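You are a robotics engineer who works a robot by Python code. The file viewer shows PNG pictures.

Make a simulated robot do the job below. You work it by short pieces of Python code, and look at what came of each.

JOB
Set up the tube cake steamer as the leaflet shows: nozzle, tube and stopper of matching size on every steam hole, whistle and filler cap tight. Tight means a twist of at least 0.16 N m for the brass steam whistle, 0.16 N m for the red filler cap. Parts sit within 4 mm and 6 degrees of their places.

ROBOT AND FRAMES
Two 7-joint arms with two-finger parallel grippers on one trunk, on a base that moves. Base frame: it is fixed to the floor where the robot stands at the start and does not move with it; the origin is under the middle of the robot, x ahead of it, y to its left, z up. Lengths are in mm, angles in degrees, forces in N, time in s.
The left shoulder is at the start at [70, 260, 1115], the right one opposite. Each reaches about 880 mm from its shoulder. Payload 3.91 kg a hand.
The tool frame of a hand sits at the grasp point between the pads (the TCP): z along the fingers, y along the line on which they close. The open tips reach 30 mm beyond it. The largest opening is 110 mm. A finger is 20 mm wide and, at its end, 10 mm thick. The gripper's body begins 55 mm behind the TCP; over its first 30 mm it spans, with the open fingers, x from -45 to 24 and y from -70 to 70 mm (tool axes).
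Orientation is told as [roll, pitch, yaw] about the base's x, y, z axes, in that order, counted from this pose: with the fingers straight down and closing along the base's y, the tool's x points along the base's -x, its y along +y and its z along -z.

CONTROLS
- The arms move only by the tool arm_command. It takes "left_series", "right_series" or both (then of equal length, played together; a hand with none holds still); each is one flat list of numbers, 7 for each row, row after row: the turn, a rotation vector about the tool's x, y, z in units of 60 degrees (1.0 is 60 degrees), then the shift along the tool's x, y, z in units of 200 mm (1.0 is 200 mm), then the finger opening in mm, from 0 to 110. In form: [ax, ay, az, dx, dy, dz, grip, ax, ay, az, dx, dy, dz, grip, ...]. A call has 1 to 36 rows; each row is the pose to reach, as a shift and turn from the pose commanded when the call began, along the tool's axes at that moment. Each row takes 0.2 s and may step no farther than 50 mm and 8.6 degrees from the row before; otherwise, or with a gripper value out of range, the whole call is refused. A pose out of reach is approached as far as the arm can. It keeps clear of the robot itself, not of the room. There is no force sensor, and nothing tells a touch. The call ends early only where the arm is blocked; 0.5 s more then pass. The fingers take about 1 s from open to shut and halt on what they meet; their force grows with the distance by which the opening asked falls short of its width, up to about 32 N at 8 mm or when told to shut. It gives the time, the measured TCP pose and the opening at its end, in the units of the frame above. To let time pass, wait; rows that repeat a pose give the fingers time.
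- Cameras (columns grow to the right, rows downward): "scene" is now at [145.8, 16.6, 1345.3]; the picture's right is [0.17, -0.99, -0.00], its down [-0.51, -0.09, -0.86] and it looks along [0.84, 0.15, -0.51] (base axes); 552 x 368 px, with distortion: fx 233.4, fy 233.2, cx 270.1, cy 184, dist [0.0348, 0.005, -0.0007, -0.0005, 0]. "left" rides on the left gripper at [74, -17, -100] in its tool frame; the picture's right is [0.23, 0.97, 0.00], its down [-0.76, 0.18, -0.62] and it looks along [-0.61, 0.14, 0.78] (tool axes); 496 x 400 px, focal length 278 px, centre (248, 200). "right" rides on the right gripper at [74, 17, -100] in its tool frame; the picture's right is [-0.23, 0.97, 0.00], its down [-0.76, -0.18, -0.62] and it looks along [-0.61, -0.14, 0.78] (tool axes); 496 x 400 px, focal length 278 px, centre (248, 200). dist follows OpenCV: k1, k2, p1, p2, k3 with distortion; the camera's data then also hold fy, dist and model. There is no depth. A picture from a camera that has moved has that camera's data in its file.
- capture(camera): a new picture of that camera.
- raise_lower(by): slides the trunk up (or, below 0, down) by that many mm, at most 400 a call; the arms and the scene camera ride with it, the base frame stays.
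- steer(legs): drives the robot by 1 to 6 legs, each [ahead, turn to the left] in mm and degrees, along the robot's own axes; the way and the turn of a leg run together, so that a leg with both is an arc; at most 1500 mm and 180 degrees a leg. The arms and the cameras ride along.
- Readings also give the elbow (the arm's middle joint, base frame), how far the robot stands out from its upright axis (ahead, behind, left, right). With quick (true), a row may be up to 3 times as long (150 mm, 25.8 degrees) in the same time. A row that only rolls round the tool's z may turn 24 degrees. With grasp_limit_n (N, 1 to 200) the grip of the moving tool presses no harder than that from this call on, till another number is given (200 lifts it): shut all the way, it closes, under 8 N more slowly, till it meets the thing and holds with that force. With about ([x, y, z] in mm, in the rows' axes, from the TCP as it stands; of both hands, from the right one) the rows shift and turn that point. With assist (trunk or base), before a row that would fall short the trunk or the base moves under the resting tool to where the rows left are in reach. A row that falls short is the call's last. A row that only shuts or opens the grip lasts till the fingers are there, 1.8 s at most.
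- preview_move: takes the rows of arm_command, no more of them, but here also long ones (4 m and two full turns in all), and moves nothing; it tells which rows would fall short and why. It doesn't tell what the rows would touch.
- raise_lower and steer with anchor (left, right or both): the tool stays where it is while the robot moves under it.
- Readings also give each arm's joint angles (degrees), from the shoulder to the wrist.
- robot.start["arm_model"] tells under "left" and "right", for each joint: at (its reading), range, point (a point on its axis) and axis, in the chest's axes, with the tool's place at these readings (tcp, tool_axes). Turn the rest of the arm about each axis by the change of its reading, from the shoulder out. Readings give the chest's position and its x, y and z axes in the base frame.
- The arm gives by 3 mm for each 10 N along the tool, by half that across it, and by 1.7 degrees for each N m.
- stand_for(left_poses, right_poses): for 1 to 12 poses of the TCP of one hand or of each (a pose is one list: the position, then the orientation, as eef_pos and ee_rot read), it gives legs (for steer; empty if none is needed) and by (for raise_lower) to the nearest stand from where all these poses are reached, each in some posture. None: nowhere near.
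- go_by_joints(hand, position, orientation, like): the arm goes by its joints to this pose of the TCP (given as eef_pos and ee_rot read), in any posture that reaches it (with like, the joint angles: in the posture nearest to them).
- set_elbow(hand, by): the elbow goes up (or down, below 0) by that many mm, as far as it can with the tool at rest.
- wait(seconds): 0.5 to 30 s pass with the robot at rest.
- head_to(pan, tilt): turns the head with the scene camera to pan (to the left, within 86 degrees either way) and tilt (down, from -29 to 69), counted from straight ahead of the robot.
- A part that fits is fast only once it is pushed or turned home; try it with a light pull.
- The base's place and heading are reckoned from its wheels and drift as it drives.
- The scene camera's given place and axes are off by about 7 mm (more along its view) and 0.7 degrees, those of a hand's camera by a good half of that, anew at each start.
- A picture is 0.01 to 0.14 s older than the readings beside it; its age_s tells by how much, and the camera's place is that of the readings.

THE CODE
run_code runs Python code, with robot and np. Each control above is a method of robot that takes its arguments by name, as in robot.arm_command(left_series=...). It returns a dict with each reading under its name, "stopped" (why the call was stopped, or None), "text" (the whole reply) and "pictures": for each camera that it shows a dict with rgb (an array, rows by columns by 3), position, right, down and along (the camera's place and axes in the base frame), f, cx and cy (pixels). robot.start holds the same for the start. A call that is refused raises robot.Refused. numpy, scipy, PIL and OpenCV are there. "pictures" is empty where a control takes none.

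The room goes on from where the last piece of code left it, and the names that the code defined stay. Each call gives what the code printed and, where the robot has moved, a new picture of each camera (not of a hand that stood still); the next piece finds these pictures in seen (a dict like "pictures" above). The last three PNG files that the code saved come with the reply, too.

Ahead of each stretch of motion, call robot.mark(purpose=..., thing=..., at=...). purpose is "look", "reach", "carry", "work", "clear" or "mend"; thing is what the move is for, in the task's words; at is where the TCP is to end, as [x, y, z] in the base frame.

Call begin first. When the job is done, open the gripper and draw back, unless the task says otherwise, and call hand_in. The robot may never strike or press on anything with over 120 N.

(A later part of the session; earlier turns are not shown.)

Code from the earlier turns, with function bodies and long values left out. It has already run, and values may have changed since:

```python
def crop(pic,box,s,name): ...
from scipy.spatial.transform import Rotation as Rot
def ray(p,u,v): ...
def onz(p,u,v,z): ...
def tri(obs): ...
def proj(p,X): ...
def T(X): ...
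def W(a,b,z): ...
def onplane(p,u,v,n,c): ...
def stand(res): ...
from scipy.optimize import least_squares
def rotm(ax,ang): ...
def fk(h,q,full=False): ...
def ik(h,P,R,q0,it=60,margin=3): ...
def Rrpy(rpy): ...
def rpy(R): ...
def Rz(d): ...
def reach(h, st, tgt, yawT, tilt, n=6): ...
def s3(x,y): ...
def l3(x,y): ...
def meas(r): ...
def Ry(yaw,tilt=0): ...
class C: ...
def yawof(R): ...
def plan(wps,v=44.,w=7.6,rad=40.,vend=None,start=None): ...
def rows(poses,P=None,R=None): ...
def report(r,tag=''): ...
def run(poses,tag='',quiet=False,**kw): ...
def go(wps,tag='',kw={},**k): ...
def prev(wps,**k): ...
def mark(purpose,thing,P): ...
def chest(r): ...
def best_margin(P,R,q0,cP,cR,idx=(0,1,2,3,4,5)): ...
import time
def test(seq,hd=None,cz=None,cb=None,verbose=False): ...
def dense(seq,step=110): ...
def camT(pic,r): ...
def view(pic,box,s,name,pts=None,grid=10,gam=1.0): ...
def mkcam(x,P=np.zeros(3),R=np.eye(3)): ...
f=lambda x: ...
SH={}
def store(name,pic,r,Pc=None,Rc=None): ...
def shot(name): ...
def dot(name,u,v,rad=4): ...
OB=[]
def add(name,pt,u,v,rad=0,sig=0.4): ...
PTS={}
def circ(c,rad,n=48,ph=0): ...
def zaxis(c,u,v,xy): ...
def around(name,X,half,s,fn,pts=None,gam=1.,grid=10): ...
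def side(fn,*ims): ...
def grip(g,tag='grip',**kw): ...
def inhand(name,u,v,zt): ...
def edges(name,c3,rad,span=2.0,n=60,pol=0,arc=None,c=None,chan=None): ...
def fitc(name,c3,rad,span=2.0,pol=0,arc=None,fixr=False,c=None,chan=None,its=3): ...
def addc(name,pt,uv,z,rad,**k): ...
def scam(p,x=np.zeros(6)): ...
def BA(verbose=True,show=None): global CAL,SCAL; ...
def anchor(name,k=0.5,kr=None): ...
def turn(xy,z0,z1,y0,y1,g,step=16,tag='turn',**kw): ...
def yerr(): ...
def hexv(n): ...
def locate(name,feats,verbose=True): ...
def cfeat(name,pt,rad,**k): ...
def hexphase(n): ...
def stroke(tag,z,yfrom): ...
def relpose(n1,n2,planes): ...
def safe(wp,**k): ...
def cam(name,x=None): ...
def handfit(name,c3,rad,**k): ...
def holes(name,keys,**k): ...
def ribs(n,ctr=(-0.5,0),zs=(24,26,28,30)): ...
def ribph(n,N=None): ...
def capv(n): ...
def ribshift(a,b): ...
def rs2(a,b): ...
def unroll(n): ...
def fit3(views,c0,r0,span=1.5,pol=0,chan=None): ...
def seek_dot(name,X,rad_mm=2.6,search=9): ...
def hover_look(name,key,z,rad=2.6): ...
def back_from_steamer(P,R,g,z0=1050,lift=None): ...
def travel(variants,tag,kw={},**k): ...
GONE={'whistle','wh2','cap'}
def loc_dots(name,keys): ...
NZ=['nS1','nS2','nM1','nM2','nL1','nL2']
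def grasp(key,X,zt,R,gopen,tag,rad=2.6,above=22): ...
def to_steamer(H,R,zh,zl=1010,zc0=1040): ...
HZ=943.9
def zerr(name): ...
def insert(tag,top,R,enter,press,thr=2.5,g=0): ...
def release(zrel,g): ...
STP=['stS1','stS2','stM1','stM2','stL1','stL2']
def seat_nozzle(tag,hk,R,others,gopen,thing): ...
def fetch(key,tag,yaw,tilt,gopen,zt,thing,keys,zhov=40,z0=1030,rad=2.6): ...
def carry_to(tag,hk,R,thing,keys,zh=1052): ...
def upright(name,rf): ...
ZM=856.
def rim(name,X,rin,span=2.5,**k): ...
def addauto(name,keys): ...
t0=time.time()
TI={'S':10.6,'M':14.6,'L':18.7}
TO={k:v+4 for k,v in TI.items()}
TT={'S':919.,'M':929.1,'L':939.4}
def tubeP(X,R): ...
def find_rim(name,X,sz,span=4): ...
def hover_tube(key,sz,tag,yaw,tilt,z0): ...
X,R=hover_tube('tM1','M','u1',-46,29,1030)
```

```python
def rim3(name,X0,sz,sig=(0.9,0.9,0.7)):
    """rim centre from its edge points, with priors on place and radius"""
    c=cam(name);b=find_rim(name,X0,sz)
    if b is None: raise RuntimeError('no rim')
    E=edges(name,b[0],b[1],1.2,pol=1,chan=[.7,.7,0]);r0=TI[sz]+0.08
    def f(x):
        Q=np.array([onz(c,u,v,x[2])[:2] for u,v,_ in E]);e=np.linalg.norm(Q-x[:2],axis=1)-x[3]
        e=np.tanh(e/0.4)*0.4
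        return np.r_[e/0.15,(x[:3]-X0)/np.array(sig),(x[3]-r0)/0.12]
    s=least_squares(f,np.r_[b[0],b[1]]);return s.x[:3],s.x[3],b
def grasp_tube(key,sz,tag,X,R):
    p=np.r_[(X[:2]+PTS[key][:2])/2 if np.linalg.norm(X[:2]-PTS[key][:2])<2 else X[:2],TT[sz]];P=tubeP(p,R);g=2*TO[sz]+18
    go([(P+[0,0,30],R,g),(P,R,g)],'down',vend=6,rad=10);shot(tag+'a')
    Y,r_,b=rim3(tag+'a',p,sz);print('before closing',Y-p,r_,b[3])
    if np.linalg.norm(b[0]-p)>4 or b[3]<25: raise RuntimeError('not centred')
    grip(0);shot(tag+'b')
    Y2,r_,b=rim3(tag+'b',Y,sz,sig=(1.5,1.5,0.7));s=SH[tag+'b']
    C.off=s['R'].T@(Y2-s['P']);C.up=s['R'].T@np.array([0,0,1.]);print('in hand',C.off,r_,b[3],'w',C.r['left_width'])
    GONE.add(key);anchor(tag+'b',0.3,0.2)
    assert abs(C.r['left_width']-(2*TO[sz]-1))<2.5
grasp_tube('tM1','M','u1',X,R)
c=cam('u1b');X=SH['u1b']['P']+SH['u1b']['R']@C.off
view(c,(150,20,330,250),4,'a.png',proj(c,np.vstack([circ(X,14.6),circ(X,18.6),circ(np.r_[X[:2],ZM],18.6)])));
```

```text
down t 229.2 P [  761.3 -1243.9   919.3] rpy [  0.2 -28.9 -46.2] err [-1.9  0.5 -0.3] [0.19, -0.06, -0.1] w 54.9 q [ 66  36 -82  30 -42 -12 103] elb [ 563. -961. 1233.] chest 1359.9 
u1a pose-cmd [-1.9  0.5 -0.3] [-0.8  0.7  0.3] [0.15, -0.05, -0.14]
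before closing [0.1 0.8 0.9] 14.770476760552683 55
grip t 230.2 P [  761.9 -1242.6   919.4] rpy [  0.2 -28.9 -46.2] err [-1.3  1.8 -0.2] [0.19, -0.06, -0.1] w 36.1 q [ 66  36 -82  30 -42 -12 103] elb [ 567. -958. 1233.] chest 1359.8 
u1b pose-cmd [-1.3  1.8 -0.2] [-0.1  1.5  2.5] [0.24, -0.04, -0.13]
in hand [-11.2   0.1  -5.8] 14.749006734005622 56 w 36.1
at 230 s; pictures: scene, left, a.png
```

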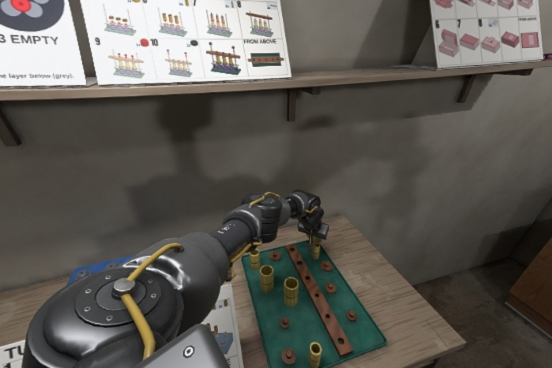

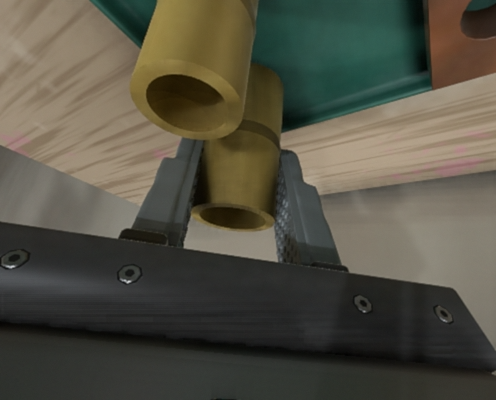

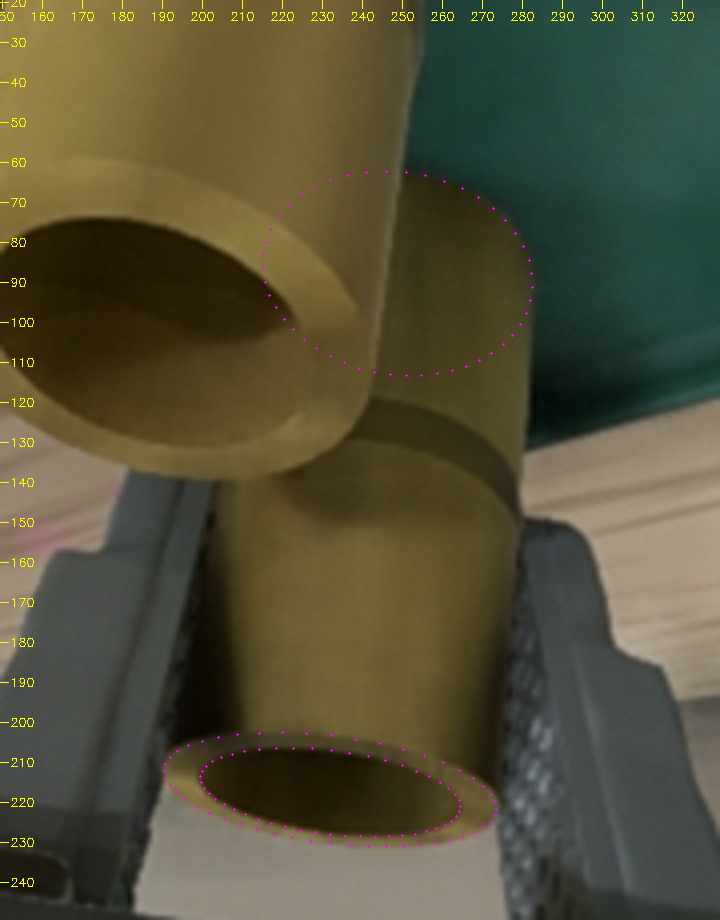

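```python
TLEN={k:v-ZM for k,v in TT.items()};ZF=HZ+9.0
def foot(name,sz):
    s=SH[name];d=s.get('D',np.zeros(6));P=s['P']+d[:3];Rr=Rot.from_rotvec(np.radians(d[3:])).as_matrix()@s['R']
    X=P+Rr@C.off;Xr,r_,b=rim3(name,X,sz,sig=(.8,.8,.8))
    B=Xr-TLEN[sz]*(Rr@C.up);yw=yawof(Rr)
    c3,r2,e,n=fitc(name,B,TO[sz]+0.05,span=2.5,arc=(yw+180-70,yw+180+70),fixr=True)
    print('rim shift',Xr-X,b[3],'foot shift',c3-B,round(e,2),n);return Xr-X,c3-B,n
def tube_feats(name):
    fs=loc_dots(name,[k for k in PTS if k[0]=='N'])
    for k in [k for k in PTS if k[0]=='T' and k not in GONE]:
        sz=k[2];u,v=proj(cam(name),PTS[k])
        if 0<u<496 and 0<v<230:
            c3,r_,e,n=rim(name,PTS[k],TI[sz])
            if n>=45 and abs(r_-TI[sz])<0.5: fs.append((PTS[k],proj(cam(name),c3)))
    return fs
def carry_tube(tag,hk,R,above=42,zl=1022,zc=1045):
    sz=hk[1];top=np.r_[PTS[hk][:2],ZF+TLEN[sz]];P=top-R@C.off
    mark('carry',{'S':'small','M':'medium','L':'large'}[sz]+' tube',P)
    travel(to_steamer(P,R,P[2]+above,zl,zc),'to '+hk,rad=50,vend=9);shot(tag+'c')
    fs=tube_feats(tag+'c');print(len(fs))
    if fs: locate(tag+'c',fs)
    return foot(tag+'c',sz)
carry_tube('u1','bM',Ry(18,29))
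c=cam('u1c');X=SH['u1c']['P']+SH['u1c']['D'][:3]+SH['u1c']['R']@C.off if 'D' in SH['u1c'] else SH['u1c']['P']+SH['u1c']['R']@C.off
view(c,(100,0,380,250),3.6,'a.png',proj(c,np.vstack([circ(X,14.6),circ(X-[0,0,TLEN['M']],18.6),circ(PTS['NbM'],12.3),circ(PTS['NbM']-[0,0,11.2],21.2)])));
```

```text
25 left hand would fall short: row 18, 19, 20, 21, 22, 23, 24, 25 (row 18: the arm would meet the robot's body; short by 38.0 mm and 0.0 degrees; another posture of the arm reaches the last pose; with assist the robot looks for a place from which the rows are in reach)
25 left hand would fall short: row 18, 19, 20, 21, 22, 23, 24, 25 (row 18: the arm would meet the robot's body; short by 38.0 mm and 0.0 degrees; another posture of the arm reaches the last pose; with assist the robot looks for a place from which the rows are in reach)
25 left hand would fall short: row 18, 19, 20, 21, 22, 23, 24, 25 (row 18: the arm would meet the robot's body; short by 31.0 mm and 0.0 degrees; another posture of the arm reaches the last pose; with assist the robot looks for a place from which the rows are in reach)
25 left hand would fall short: row 17, 18, 19, 20, 21, 22, 23, 24, 25 (row 17: the arm would meet the robot's body; short by 42.0 mm and 3.0 degrees; another posture of the arm reaches the last pose; with assist the robot looks for a place from which the rows are in reach)
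25 left hand would fall short: row 18, 19, 20, 21, 22, 23, 24, 25 (row 18: the arm would meet the robot's body; short by 31.0 mm and 0.0 degrees; another posture of the arm reaches the last pose; with assist the robot looks for a place from which the rows are in reach)
Traceback (most recent call last):
  File "code93", line 24, in <module>
    carry_tube('u1','bM',Ry(18,29))
    ~~~~~~~~~~^^^^^^^^^^^^^^^^^^^^^
  File "code93", line 20, in carry_tube
    travel(to_steamer(P,R,P[2]+above,zl,zc),'to '+hk,rad=50,vend=9);shot(tag+'c')
    ~~~~~~^^^^^^^^^^^^^^^^^^^^^^^^^^^^^^^^^^^^^^^^^^^^^^^^^^^^^^^^^
  File "code71", line 5, in travel
    raise RuntimeError('no way in reach')
RuntimeError: no way in reach
at 230 s; pictures: scene
```

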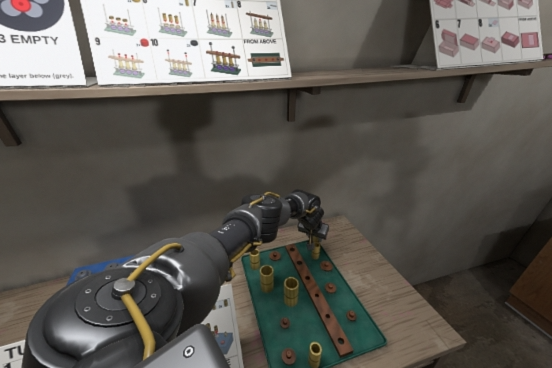

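```python
R=Ry(18,29);top=np.r_[PTS['bM'][:2],ZF+TLEN['M']];P=top-R@C.off;print(P)
def wide(P,R,above,ac,zc,tl):
    y0=yawof(C.R);y1=yawof(R)
    return [((C.P[0],C.P[1],1015),C.R,0),((ac-15,-900,zc-20),Ry(y0*.55+y1*.45,tl),0),((ac,-690,zc),Ry(y0*.25+y1*.75,tl),0),((P[0],P[1]-60,zc-10),R,0),((P[0],P[1],P[2]+above),R,0)]
ok=None
for ac,zc,tl in [(825,1085,29),(840,1085,29),(825,1085,20),(825,1085,12)]:
    wp=wide(P,R,42,ac,zc,tl)
    if safe(wp+[(P-[0,0,8],R,0)],rad=50,vend=9): print('ok',ac,zc,tl);ok=wp;break
```

```text
[ 820.  -434.9 1015.5]
ok 825 1085 29
at 230 s; pictures: scene
```

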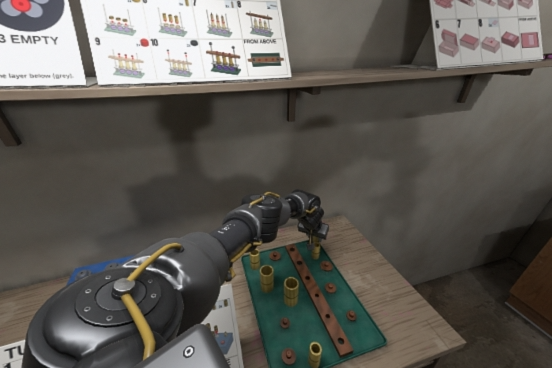

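```python
mark('carry','medium tube',P)
go(ok,'to bM',rad=50,vend=9);shot('u1c')
fs=tube_feats('u1c');print(len(fs))
if fs: locate('u1c',fs)
foot('u1c','M')
def tview(n,sz,hk):
    c=cam(n);s=SH[n];X=s['P']+s.get('D',np.zeros(6))[:3]+s['R']@C.off
    view(c,(100,0,380,250),3.6,'a.png',proj(c,np.vstack([circ(X,TI[sz]),circ(X-[0,0,TLEN[sz]],TO[sz]),circ(PTS['N'+hk],TI[sz]-2.3),circ(PTS['N'+hk]-[0,0,11.2],TO[sz]+2.6)])))
tview('u1c','M','bM')
```

```text
to bM t 235.4 P [ 817.6 -434.6 1056.1] rpy [ -0. -29.  18.] err [-2.4  0.4 -1.4] [-0.0, 0.0, 0.0] w 36.1 q [  71  130 -114   86  -32   -6  139] elb [ 505. -436. 1421.] chest 1362.3 
u1c pose-cmd [-2.4  0.4 -1.4] [-0.9  1.   0.8] [0.03, 0.06, 0.03]
1
u1c TCP [ 818.1 -435.4 1056.6] [-0.2, -1.2, -0.57, -0.04, 0.01, -0.0] res [-0.1 -0.1]
rim shift [-0.5 -0.3  0.1] 44 foot shift [-1.8 -0.7  0. ] 0.04 58
at 235 s; pictures: scene, left, a.png
```

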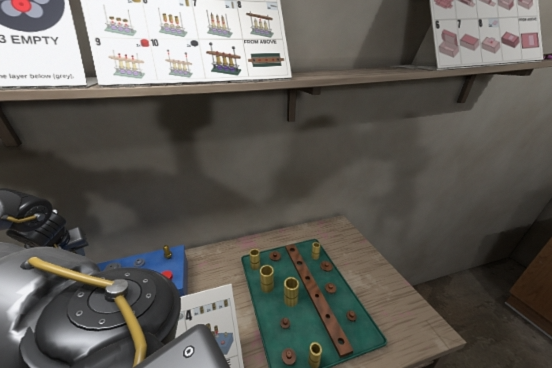

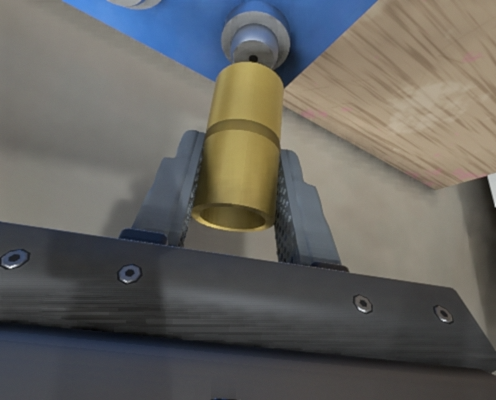

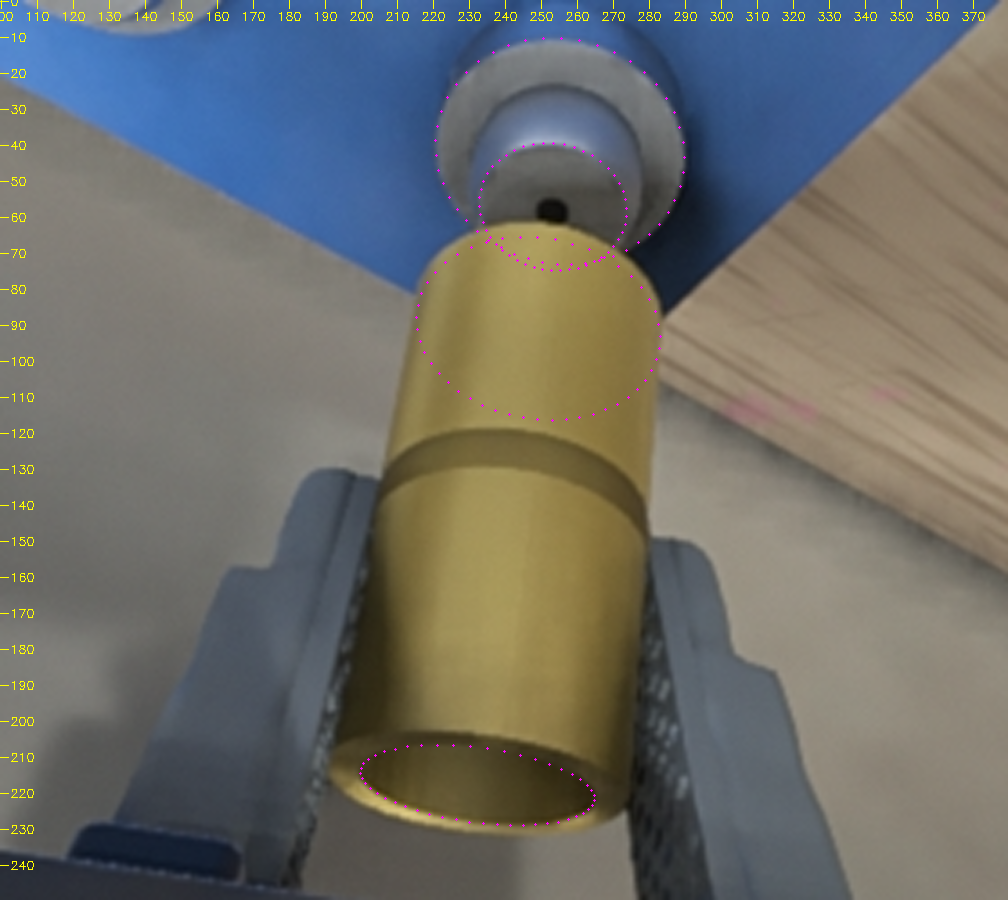

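```python
def pressvec(R,F):
    t=R@np.array([0,0,1.]);d=np.array([0,0,-1.]);return F*(0.15*d+0.15*(t@d)*t)
def put(tag,P,R,enter=5,F=27,thr=2.6,tol=2.3,above=14):
    C.seat=P.copy()
    go([(P+[0,0,enter+above],R,0),(P+[0,0,enter],R,0)],'enter',vend=2.0,rad=4);shot(tag+'d')
    if zerr(tag+'d')>thr: raise RuntimeError('resists at the entry')
    go([(P+pressvec(R,F),R,0)],'press',v=5);shot(tag+'e');dz=SH[tag+'e']['P'][2]-P[2];print('seat',P[2],'off by',round(dz,1))
    if dz>tol: raise RuntimeError('not home')
def letgo(tag,g,thing):
    P=C.seat;mark('clear',thing,P+[0,0,55])
    run([(P.copy(),C.R.copy(),0),(P+[0,0,.5],C.R.copy(),g),(P+[0,0,.5],C.R.copy(),g)],'release');shot(tag+'h')
R=Ry(18,29);anchor('u1c',0.5,0.4)
P=np.r_[P[:2]+[1.1,0.5],1016.8]
put('u1',P,R)
foot('u1e','M');tview('u1e','M','bM')
```

```text
enter t 236.9 P [ 819.9 -434.  1021.7] rpy [ -0. -29.  18.] err [-1.2  0.5 -0.1] [-0.0, 0.0, 0.0] w 36.1 q [  76  128 -121   82  -30   -7  138] elb [ 516. -440. 1400.] chest 1362.3 
u1d pose-cmd [-1.2  0.5 -0.1] [1.3 1.3 0.4] [-0.03, 0.05, 0.04]
press t 237.8 P [ 821.1 -434.  1017.6] rpy [  0.  -29.5  17.9] err [-1.7 -0.1  7.9] [0.15, -0.48, -0.1] w 36.1 q [  77  127 -122   81  -29   -8  137] elb [ 518. -442. 1390.] chest 1361.4 
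u1e pose-cmd [-1.7 -0.1  7.9] [-1.8 -0.4  9.4] [0.16, -0.41, -0.01]
seat 1016.8 off by 1.5
rim shift [-0.5 -0.3  0.1] 41 foot shift [-1.9 -0.4  0. ] 0.15 45
at 238 s; pictures: scene, right, left, a.png
```

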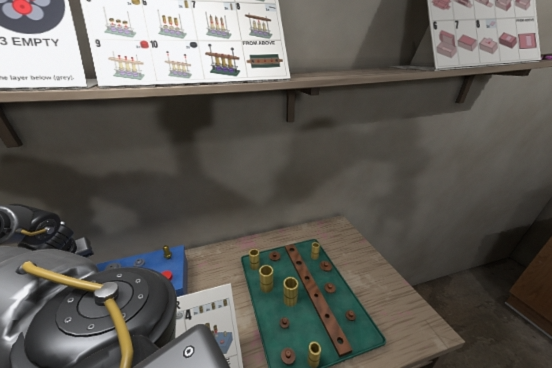

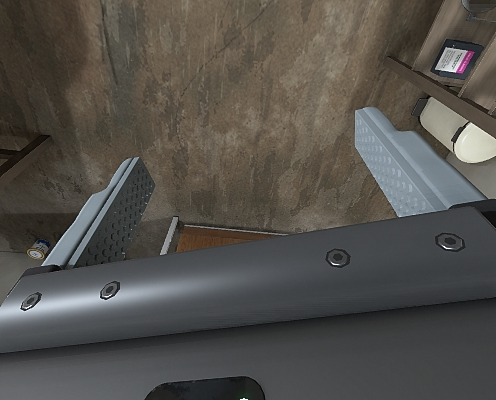

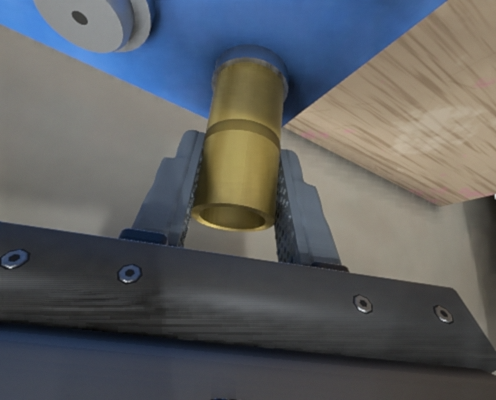

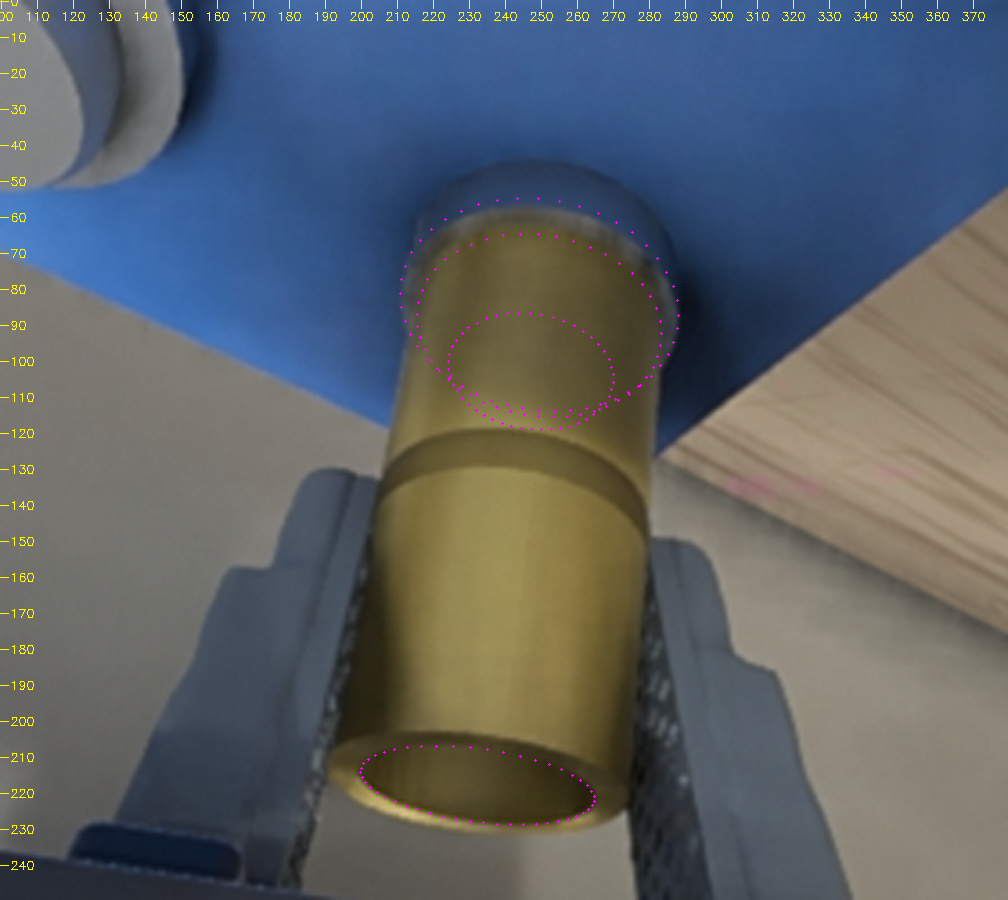

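```python
letgo('u1',55,'medium tube');PTS['TbM']=np.r_[PTS['bM'][:2],ZF+TLEN['M']+0.7];GONE.add('NbM')
X,R=hover_tube('tL1','L','u2',-50,0,1075)
around('u2',X,90,5,'a.png',[circ(X,18.7),circ(np.r_[X[:2],ZM],22.7)]);
```

```text
release t 239.0 P [ 819.7 -434.1 1016.8] rpy [ -0.1 -29.1  18.1] err [-1.4  0.4 -0.5] [-0.05, -0.12, 0.05] w 55.2 q [  77  128 -122   82  -29   -8  137] elb [ 517. -441. 1392.] chest 1361.2 
u1h pose-cmd [-1.4  0.4 -0.5] [-0.9  0.6 -1.4] [-0.15, -0.08, 0.03]
to tL1 t 244.4 P [ 643.4 -993.4  987.2] rpy [  0.2   0.  -49.9] err [ 0.4  0.6 -0.2] [0.13, -0.15, 0.1] w 65.3 q [ 69  70 -83  97 -78  -9 137] elb [ 656. -769. 1306.] chest 1357.2 
u2 pose-cmd [ 0.4  0.6 -0.2] [ 0.1 -0.6  1.1] [0.12, -0.08, 0.24]
tL1 (array([ 646. , -996.3,  939.4]), np.float64(18.862174928469273), 0.04066570106183143, 60) map [ 643.  -994.   939.4]
at 244 s; pictures: scene, right, left, a.png
```

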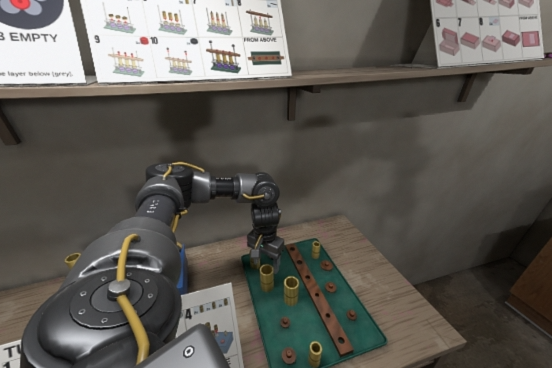

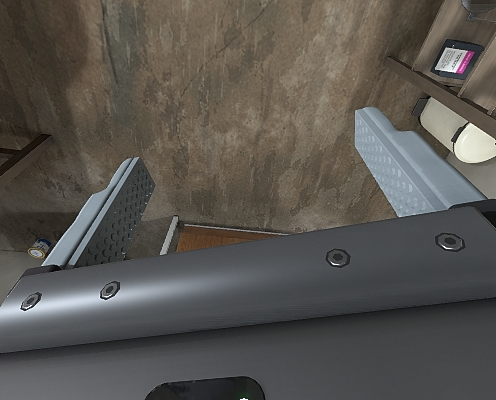

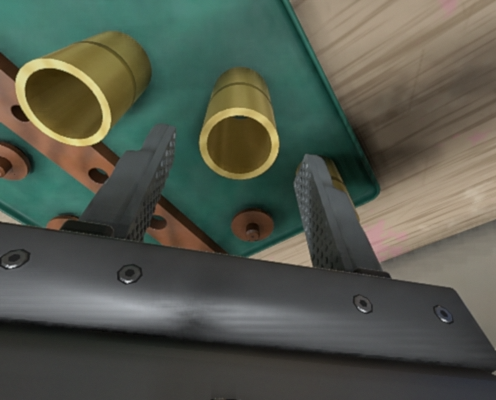

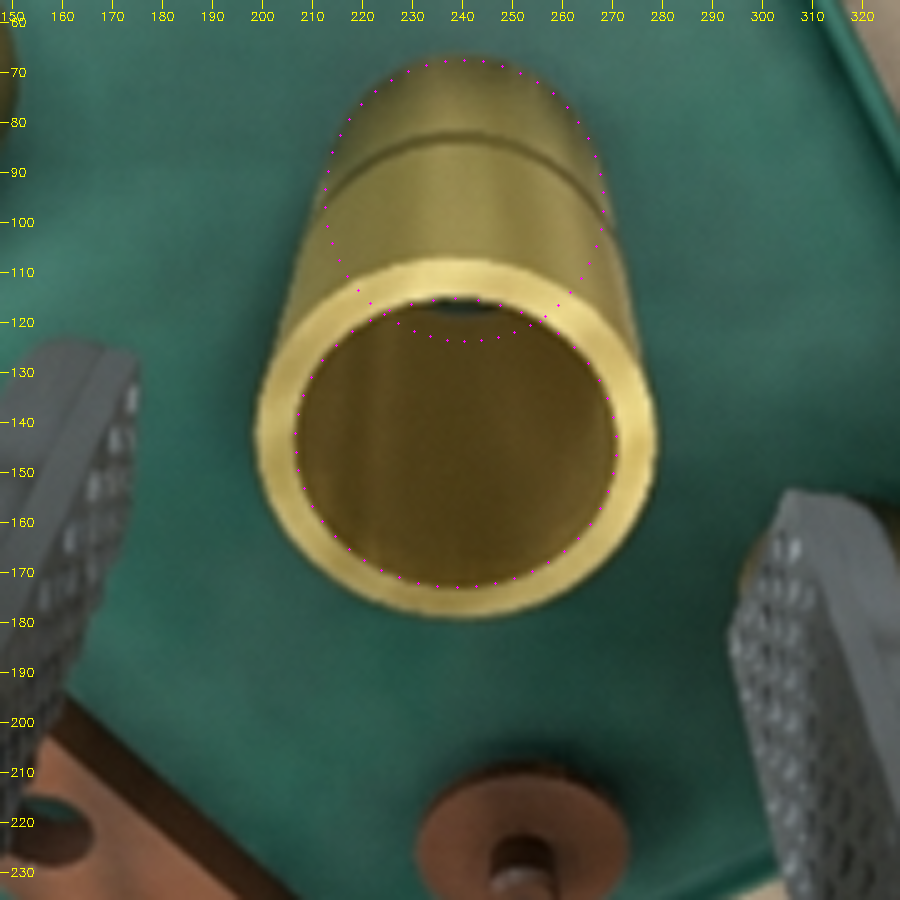

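```python
TT={'S':919.7,'M':930.,'L':940.1};TLEN={k:v-ZM for k,v in TT.items()}
X=find_rim('u2',np.r_[X[:2],TT['L']],'L')[0]
grasp_tube('tL1','L','u2',X,R)
rs,fsft,n=carry_tube('u2','fL',Ry(-5),above=36,zl=1032,zc=1055)
tview('u2c','L','fL')
```

```text
down t 245.8 P [ 646.7 -997.   932.3] rpy [ -0.3  -0.1 -49.8] err [ 1.  -0.9  0.2] [-0.27, 0.17, 0.2] w 63.1 q [ 64  68 -86  91 -69 -10 133] elb [ 648. -778. 1285.] chest 1358.3 
u2a pose-cmd [ 1.  -0.9  0.2] [ 0.7 -0.6  0.7] [-0.27, 0.15, 0.19]
before closing [0.1 0.5 0. ] 18.790815530277655 51
grip t 246.8 P [ 646.9 -996.5  932.2] rpy [ -0.2  -0.1 -49.8] err [ 1.2 -0.5  0.1] [-0.21, 0.09, 0.2] w 44.8 q [ 64  68 -86  91 -69 -10 133] elb [ 648. -778. 1285.] chest 1358.3 
u2b pose-cmd [ 1.2 -0.5  0.1] [ 1.  -0.1  0.7] [-0.22, 0.11, 0.19]
in hand [ 1.2 -0.1 -7.8] 18.79735796499233 49 w 44.8
to fL t 251.4 P [ 733.7 -427.7 1062.4] rpy [ 0.1  0.1 -5. ] err [-0.5  1.1 -2.8] [0.11, 0.09, -0.0] w 44.8 q [  68  128 -110   76  -56   22  109] elb [ 518. -446. 1435.] chest 1366.7 
u2c pose-cmd [-0.5  1.1 -2.8] [ 3.   1.7 -1.2] [0.18, 0.12, 0.05]
3
u2c TCP [ 735.6 -426.2 1064.1] [0.08, 1.33, 0.92, -0.02, -0.04, -0.19] res [ 0.2  0.1 -0.4 -0.3  0.3  0.2]
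rim shift [ 0.1  0.  -0.1] 35 foot shift [-0.8 -0.   0. ] 0.29 33
at 251 s; pictures: scene, left, a.png
```

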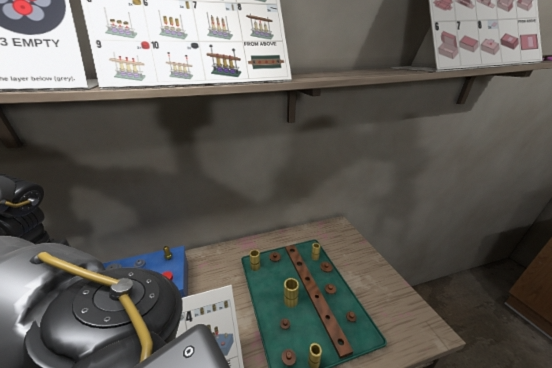

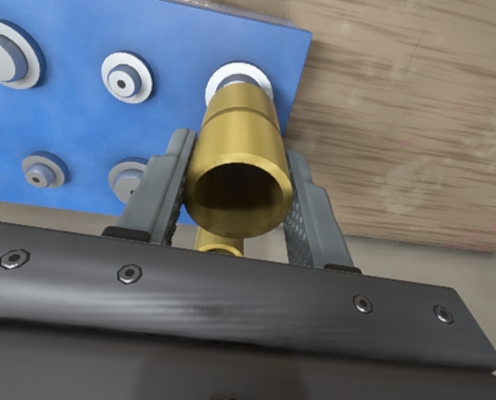

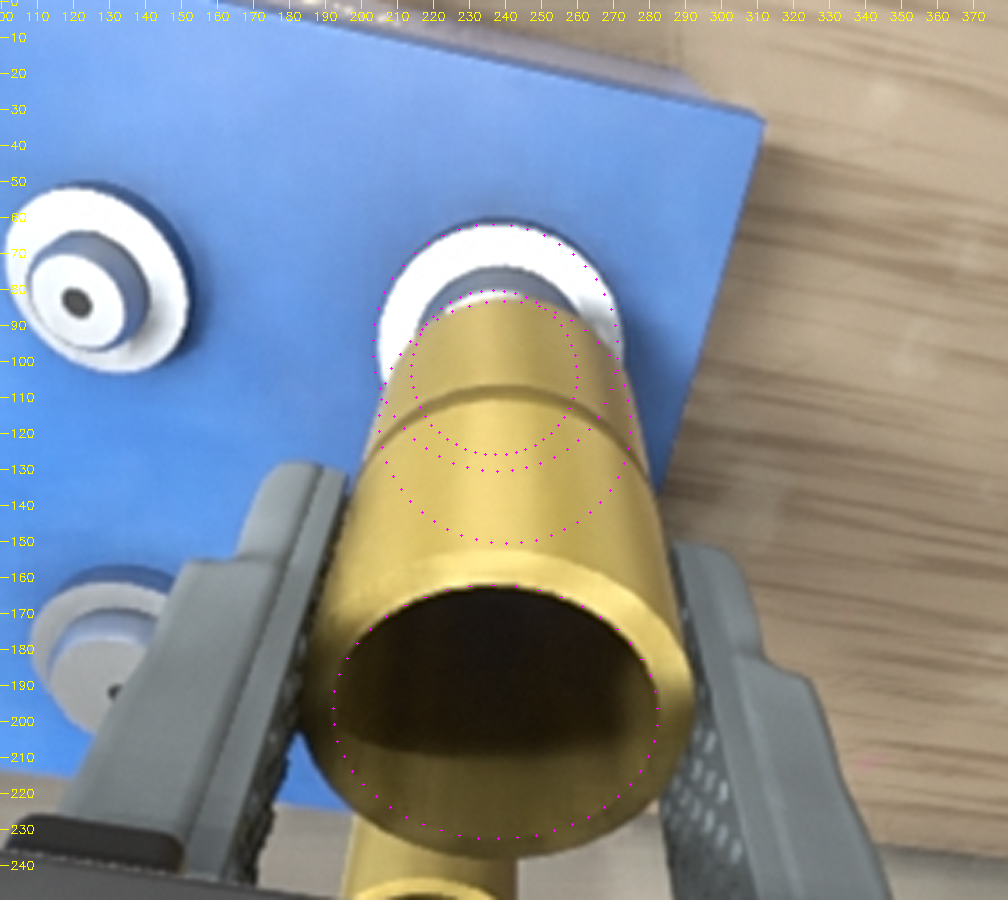

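```python
FR={'S':17.2,'M':21.2,'L':25.2}
def seat_tube(tag,hk,R,footshift):
    sz=hk[1];n=tag+'c';yw=yawof(R);Xf=np.r_[PTS[hk][:2],ZF]
    c=cam(n);c3,r_,e,k=fitc(n,Xf,FR[sz],span=2.5,arc=(yw+180-85,yw+180+85),fixr=True,pol=-1);print('flange',c3-Xf,round(e,2),k)
    if k>=30:
        fs=[f for f in tube_feats(n) if np.linalg.norm(proj(c,f[0])-f[1])<1.5 and f[1][1]<130]+[(Xf,proj(c,c3))]*2
        locate(n,fs)
    anchor(n,0.5,0.4)
    P=np.r_[PTS[hk][:2],ZF+TLEN[sz]]-R@C.off;P[:2]-=footshift[:2]
    put(tag,P,R)
    im=view(cam(tag+'e'),(180,40,300,130),5,None,gam=.8)
    letgo(tag,2*TO[sz]+18,{'S':'small','M':'medium','L':'large'}[sz]+' tube')
    side('b.png',im,view(cam(tag+'h'),(180,40,300,130),5,None,gam=.8))
    PTS['T'+hk]=np.r_[PTS[hk][:2],ZF+TLEN[sz]];GONE.add('N'+hk)
seat_tube('u2','fL',Ry(-5),rs+0.4*fsft)
```

```text
flange [0.  1.3 0. ] 0.05 59
u2c TCP [ 736.3 -427.3 1061.6] [0.87, 0.14, -1.58, 0.04, -0.04, -0.02] res [ 0.3 -0.1 -0.2  0.  -0.2  0. ]
enter t 252.7 P [ 733.5 -429.2 1034.2] rpy [ 0.  -0.3 -5.1] err [-1.  -0.3  0. ] [-0.03, -0.3, -0.1] w 44.8 q [  72  127 -115   75  -53   20  109] elb [ 521. -448. 1414.] chest 1366.7 
u2d pose-cmd [-1.  -0.3  0. ] [ 0.9  0.5 -0.6] [-0.07, -0.23, -0.05]
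press t 253.5 P [ 733.3 -428.1 1030.6] rpy [ 0.1 -0.9 -5. ] err [-1.1  0.8  9.5] [0.02, -0.91, 0.0] w 44.8 q [  73  127 -116   75  -52   19  109] elb [ 523. -449. 1414.] chest 1366.5 
u2e pose-cmd [-1.1  0.8  9.5] [-0.7  0.3 11.6] [0.01, -0.84, 0.0]
seat 1029.155097564637 off by 2.5
Traceback (most recent call last):
  File "code99", line 16, in <module>
    seat_tube('u2','fL',Ry(-5),rs+0.4*fsft)
    ~~~~~~~~~^^^^^^^^^^^^^^^^^^^^^^^^^^^^^^
  File "code99", line 11, in seat_tube
    put(tag,P,R)
    ~~~^^^^^^^^^
  File "code96", line 9, in put
    if dz>tol: raise RuntimeError('not home')
               ^^^^^^^^^^^^^^^^^^^^^^^^^^^^^^
RuntimeError: not home
at 254 s; pictures: scene, right, left
```

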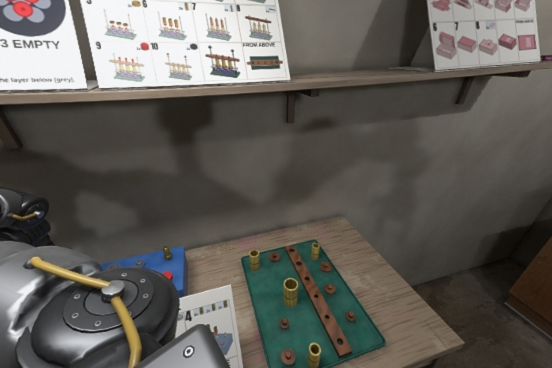

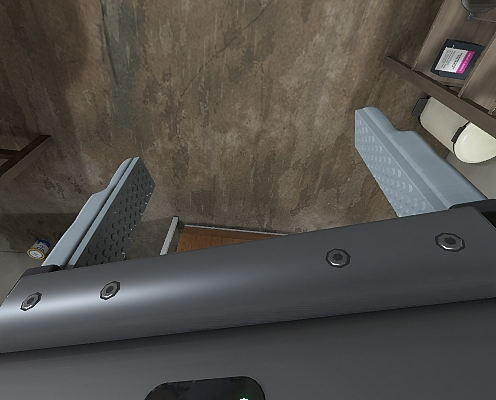

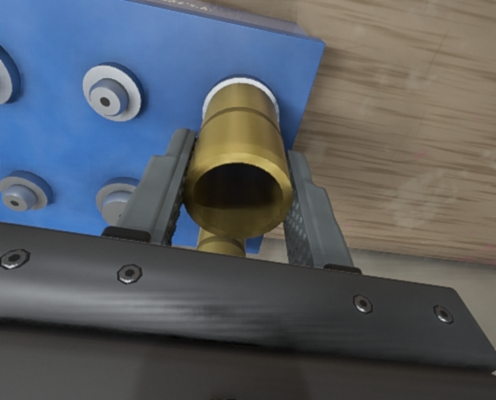

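```python
def seatcheck(n,hk,yw):
    sz=hk[1];Xf=np.r_[PTS[hk][:2],ZF];c=cam(n)
    c3,r_,e,k=fitc(n,Xf,FR[sz],span=2,arc=(yw+180-80,yw+180+80),fixr=True,pol=-1)
    fs=[f for f in tube_feats(n) if np.linalg.norm(proj(c,f[0])-f[1])<3.5]+([(Xf,proj(c,c3))] if k>=30 else []);p=locate(n,fs);return p
p=seatcheck('u2e','fL',-5);p2=seatcheck('u2d','fL',-5)
for n in ('u2d','u2e'):
    c=cam(n);Xf=np.r_[PTS['fL'][:2],ZF]
    print(n,fitc(n,Xf,25.2,span=1.5,arc=(115,235),fixr=True,pol=-1),fitc(n,Xf,22.75,span=1.8,arc=(115,235),fixr=True,pol=1,chan=[0,0,1]))
side('a.png',*[view(cam(n),(195,65,290,125),7,None,proj(cam(n),np.vstack([circ(Xf,22.75),circ(Xf,25.2)]))) for n in ('u2d','u2e')])
```

```text
u2e TCP [ 734.5 -428.  1029.5] [0.96, 0.32, -2.14, -0.25, -0.08, -0.05] res [ 0.7  0.5 -0.7 -0.   0.5 -0.1 -0.6 -0.5]
u2d TCP [ 735.1 -427.7 1032.8] [0.63, 1.07, -1.06, -0.29, -0.14, -0.02] res [ 0.8  0.5 -0.8 -0.1  0.6  0.1 -0.6 -0.6]
u2d (array([ 733.5, -428.4,  952.9]), 25.2, 0.06579407942887627, 60) (array([ 734.9, -427.8,  952.9]), 22.75, 0.06284902355992017, 60)
u2e (array([ 733.7, -428.4,  952.9]), 25.2, 0.06459588057422394, 60) (array([ 734.1, -428.1,  952.9]), 22.75, 0.049422580027444596, 60)
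at 254 s; pictures: a.png
```

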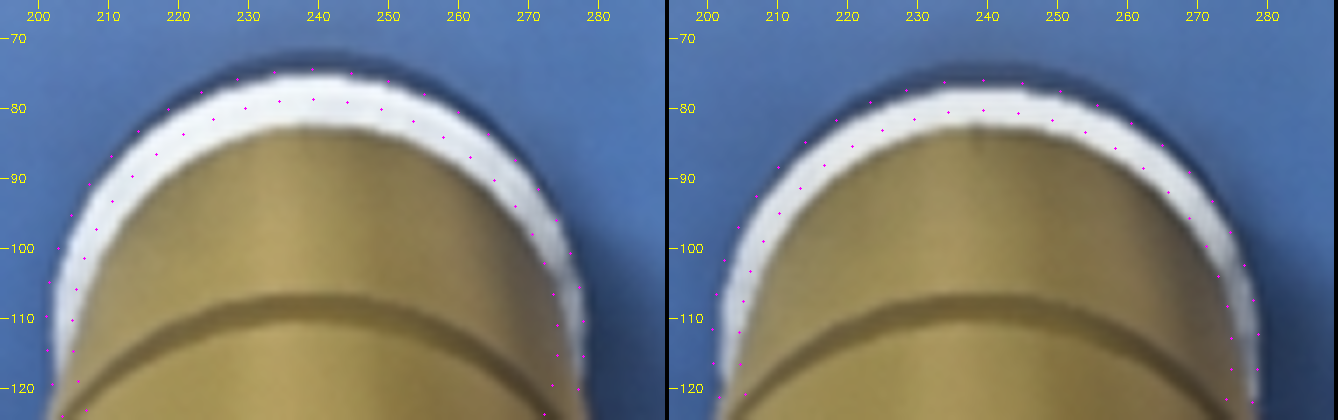

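```python
letgo('u2',63,'large tube');PTS['TfL']=np.r_[PTS['fL'][:2],ZF+TLEN['L']];GONE.add('NfL')
X,R=hover_tube('tL2','L','u3',-58,0,1085)
grasp_tube('tL2','L','u3',X,R)
rs,fsft,n=carry_tube('u3','bL',Ry(-5),above=36,zl=1025,zc=1055)
tview('u3c','L','bL')
```

```text
release t 255.0 P [ 734.6 -429.2 1029.3] rpy [-0.3  0.  -5. ] err [ 0.1 -0.3 -0.4] [-0.3, 0.03, -0.0] w 62.8 q [  73  127 -116   75  -53   20  109] elb [ 523. -446. 1410.] chest 1365.7 
u2h pose-cmd [ 0.1 -0.3 -0.4] [1.  1.6 0.3] [-0.28, 0.04, 0.05]
to tL2 t 259.6 P [  568.9 -1055.4   989.1] rpy [  0.2   0.  -57.9] err [-3.1 -1.3  1. ] [0.11, -0.17, 0.1] w 64.9 q [ 80  59 -99 101 -74  -8 144] elb [ 643. -845. 1326.] chest 1369.4 
u3 pose-cmd [-3.1 -1.3  1. ] [-1.9  0.3  2.8] [0.13, -0.13, 0.09]
tL2 (array([  571.1, -1054.5,   940.1]), np.float64(18.706252230618645), 0.03661608643602854, 60) map [  572.  -1054.1   940.1]
down t 261.3 P [  571.  -1054.9   933.5] rpy [ -0.2  -0.2 -58. ] err [-0.6 -0.6  1.4] [-0.28, 0.06, -0.0] w 63.9 q [  73   57 -100   95  -66  -11  140] elb [ 639. -850. 1295.] chest 1369.4 
u3a pose-cmd [-0.6 -0.6  1.4] [0.  1.1 0.9] [-0.28, 0.05, -0.0]
before closing [ 0.4 -0.3  0.1] 18.756665120032853 59
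grip t 262.4 P [  571.1 -1055.2   933.4] rpy [ -0.2  -0.2 -58. ] err [-0.5 -0.9  1.3] [-0.28, 0.06, -0.0] w 44.4 q [  73   57 -100   95  -66  -11  140] elb [ 634. -851. 1295.] chest 1369.4 
u3b pose-cmd [-0.5 -0.9  1.3] [0.  0.7 0.8] [-0.27, 0.04, -0.0]
in hand [-0.7 -0.1 -7.1] 18.767149250759864 50 w 44.4
to bL t 266.9 P [ 824.3 -512.7 1065.4] rpy [ 0.   0.  -5.1] err [ 0.9 -0.6 -0.5] [0.0, 0.0, -0.1] w 44.4 q [  62  112 -102   61  -60   27  111] elb [ 591. -526. 1417.] chest 1369.2 
u3c pose-cmd [ 0.9 -0.6 -0.5] [2.1 0.6 0.2] [-0.08, 0.05, -0.11]
2
u3c TCP [ 825.1 -512.6 1063.2] [0.26, -0.46, -2.56, -0.18, -0.16, 0.4] res [ 0.   0.4 -0.  -0.4]
rim shift [ 0.1  0.1 -0.1] 41 foot shift [-0.7 -0.   0. ] 0.11 41
at 267 s; pictures: scene, right, left, a.png
```

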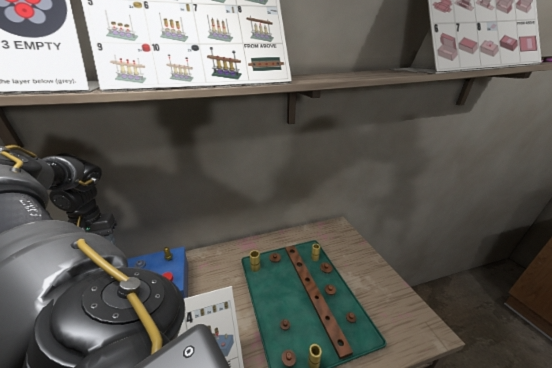

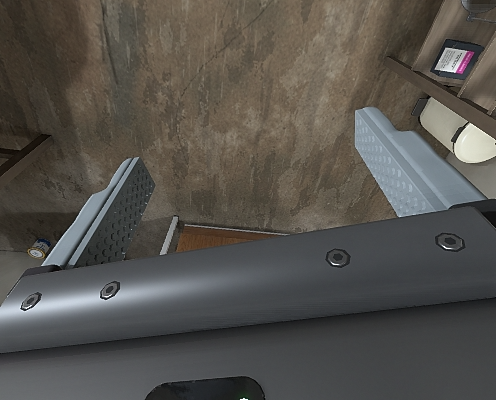

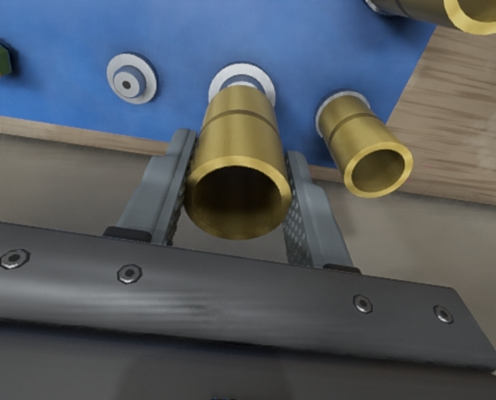

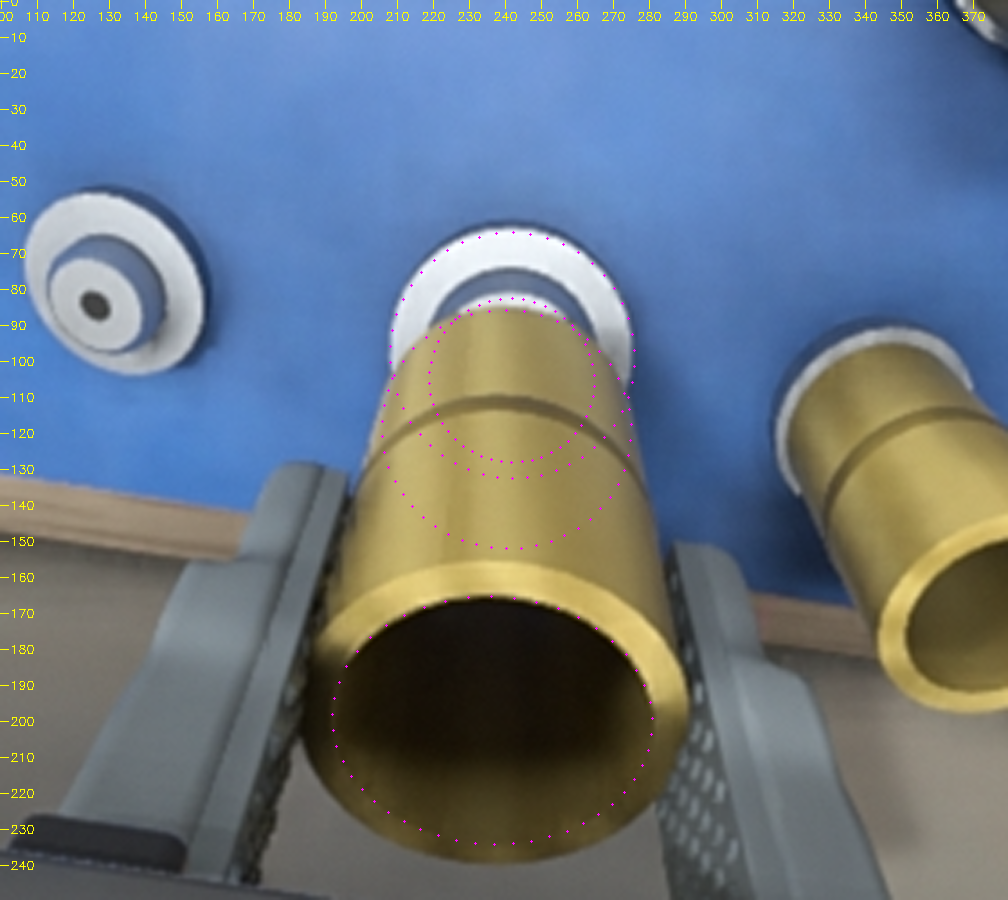

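```python
n='u3c';SH[n].pop('D');c=cam(n);Xf=np.r_[PTS['bL'][:2],ZF]
c3,r_,e,k=fitc(n,Xf,25.2,span=2.5,arc=(90,260),fixr=True,pol=-1)
Xm=np.r_[PTS['bM'][:2],ZF];m3=fitc(n,Xm,21.2,span=1.5,arc=(160,300),fixr=True,pol=-1);print(c3,m3)
locate(n,loc_dots(n,['NbS'])+[(Xf,proj(c,c3)),(Xm,proj(c,m3[0]))]);c=cam(n)
print('flange',fitc(n,Xm,21.2,span=1.2,arc=(170,290),fixr=True,pol=-1),'foot',fitc(n,Xm,18.75,span=1.5,arc=(170,290),fixr=True,pol=1,chan=[0,0,1]))
b=rim(n,PTS['TbM'],14.7);print(b,zaxis(c,*proj(c,b[0]),Xm))
for z in (1027,1028,1029,1030):print(rim(n,np.r_[Xm[:2],z],14.7))
view(c,(305,80,425,205),8,'a.png',proj(c,np.vstack([circ(Xm,21.2),circ(Xm,18.75),circ(Xm+[0,0,75],14.7)])));
```

```text
[ 823.2 -511.9  952.9] (array([ 826.9, -431.5,  952.9]), 21.2, 0.05430309975369241, 60)
u3c TCP [ 825.5 -512.3 1064.7] [0.66, -0.2, -1.08, -0.09, -0.03, 0.16] res [ 0.1 -0.1  0.   0.6 -0.1 -0.5]
flange (array([ 827.1, -432.3,  952.9]), 21.2, 0.07231852057931398, 60) foot (array([ 827.7, -432.2,  952.9]), 18.75, 0.05234026823357141, 60)
(array([ 828.4, -431.2, 1026.7]), np.float64(14.86092777309747), 0.03720897501791498, 60) [ 826.9 -432.9 1029.4]
(array([ 828.3, -431.4, 1027. ]), np.float64(14.828112176485822), 0.03719615319766412, 60)
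(array([ 827.7, -432. , 1028. ]), np.float64(14.718724888061397), 0.03715585894043816, 60)
(array([ 827.1, -432.7, 1029. ]), np.float64(14.609341353354226), 0.036970518191495216, 60)
(array([ 826.6, -433.3, 1030. ]), np.float64(14.499949859609583), 0.036775493305237106, 60)
at 267 s; pictures: a.png
```

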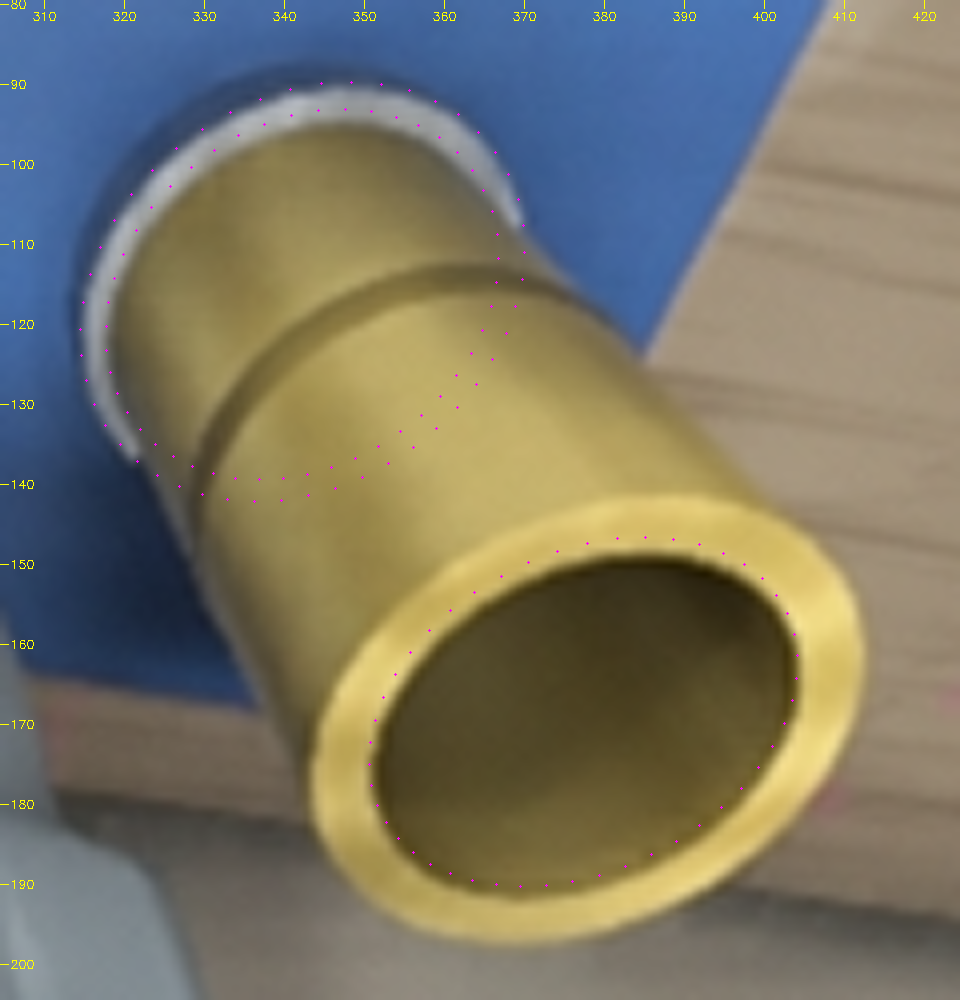

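```python
ZM=855.05;TLEN={k:v-ZM for k,v in TT.items()}
PTS['TbM']=np.array([827.5,-432.3,1028.]);PTS['TfL'][2]=ZF+TLEN['L']
def seat_tube(tag,hk,R,footshift):
    sz=hk[1];n=tag+'c';yw=yawof(R);Xf=np.r_[PTS[hk][:2],ZF];SH[n].pop('D',None)
    c=cam(n);c3,r_,e,k=fitc(n,Xf,FR[sz],span=3,arc=(yw+180-85,yw+180+85),fixr=True,pol=-1);print('flange',c3-Xf,round(e,2),k)
    if k<30: raise RuntimeError('flange not seen')
    locate(n,[f for f in loc_dots(n,[k for k in PTS if k[0]=='N']) if f[1][1]<130]+[(Xf,proj(c,c3))]*2)
    anchor(n,0.5,0.4)
    P=np.r_[PTS[hk][:2],ZF+TLEN[sz]]-R@C.off;P[:2]-=footshift[:2]
    put(tag,P,R,tol=2.6)
    im=view(cam(tag+'e'),(180,40,300,130),5,None,gam=.8)
    letgo(tag,2*TO[sz]+18,{'S':'small','M':'medium','L':'large'}[sz]+' tube')
    side('b.png',im,view(cam(tag+'h'),(180,40,300,130),5,None,gam=.8))
    PTS['T'+hk]=np.r_[PTS[hk][:2],ZF+TLEN[sz]];GONE.add('N'+hk)
seat_tube('u3','bL',Ry(-5),rs+0.3*fsft)
```

```text
flange [-0.8  0.3  0. ] 0.04 60
u3c TCP [ 825.7 -512.4 1065.3] [0.8, -0.3, -0.49, 0.02, -0.04, -0.04] res [ 0.1 -0.1 -0.1  0.1 -0.1  0.1]
enter t 268.4 P [ 823.3 -513.9 1035.1] rpy [-0.1  0.  -5.2] err [-0.1 -1.7 -0.8] [-0.1, 0.01, -0.2] w 44.4 q [  67  110 -110   60  -55   26  114] elb [ 599. -527. 1400.] chest 1369.2 
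u3d pose-cmd [-0.1 -1.7 -0.8] [ 0.4 -0.7 -0.7] [-0.04, 0.02, -0.15]
press t 269.4 P [ 820.7 -512.1 1031.8] rpy [ 0.1 -0.4 -5.2] err [-2.8  0.1  9. ] [0.06, -0.41, -0.2] w 44.4 q [  68  110 -113   60  -54   27  114] elb [ 599. -526. 1397.] chest 1370.5 
u3e pose-cmd [-2.8  0.1  9. ] [-0.7  1.1  9.5] [0.08, -0.4, -0.11]
seat 1030.894219702154 off by 1.2
release t 270.3 P [ 820.7 -514.1 1030.7] rpy [ 0.   0.  -5.1] err [-2.7 -1.9 -0.7] [0.0, 0.0, -0.1] w 63.2 q [  68  110 -112   60  -54   26  114] elb [ 599. -532. 1397.] chest 1369.1 
u3h pose-cmd [-2.7 -1.9 -0.7] [-1.2 -0.3  0.1] [0.05, 0.07, -0.04]
at 270 s; pictures: scene, left, b.png
```

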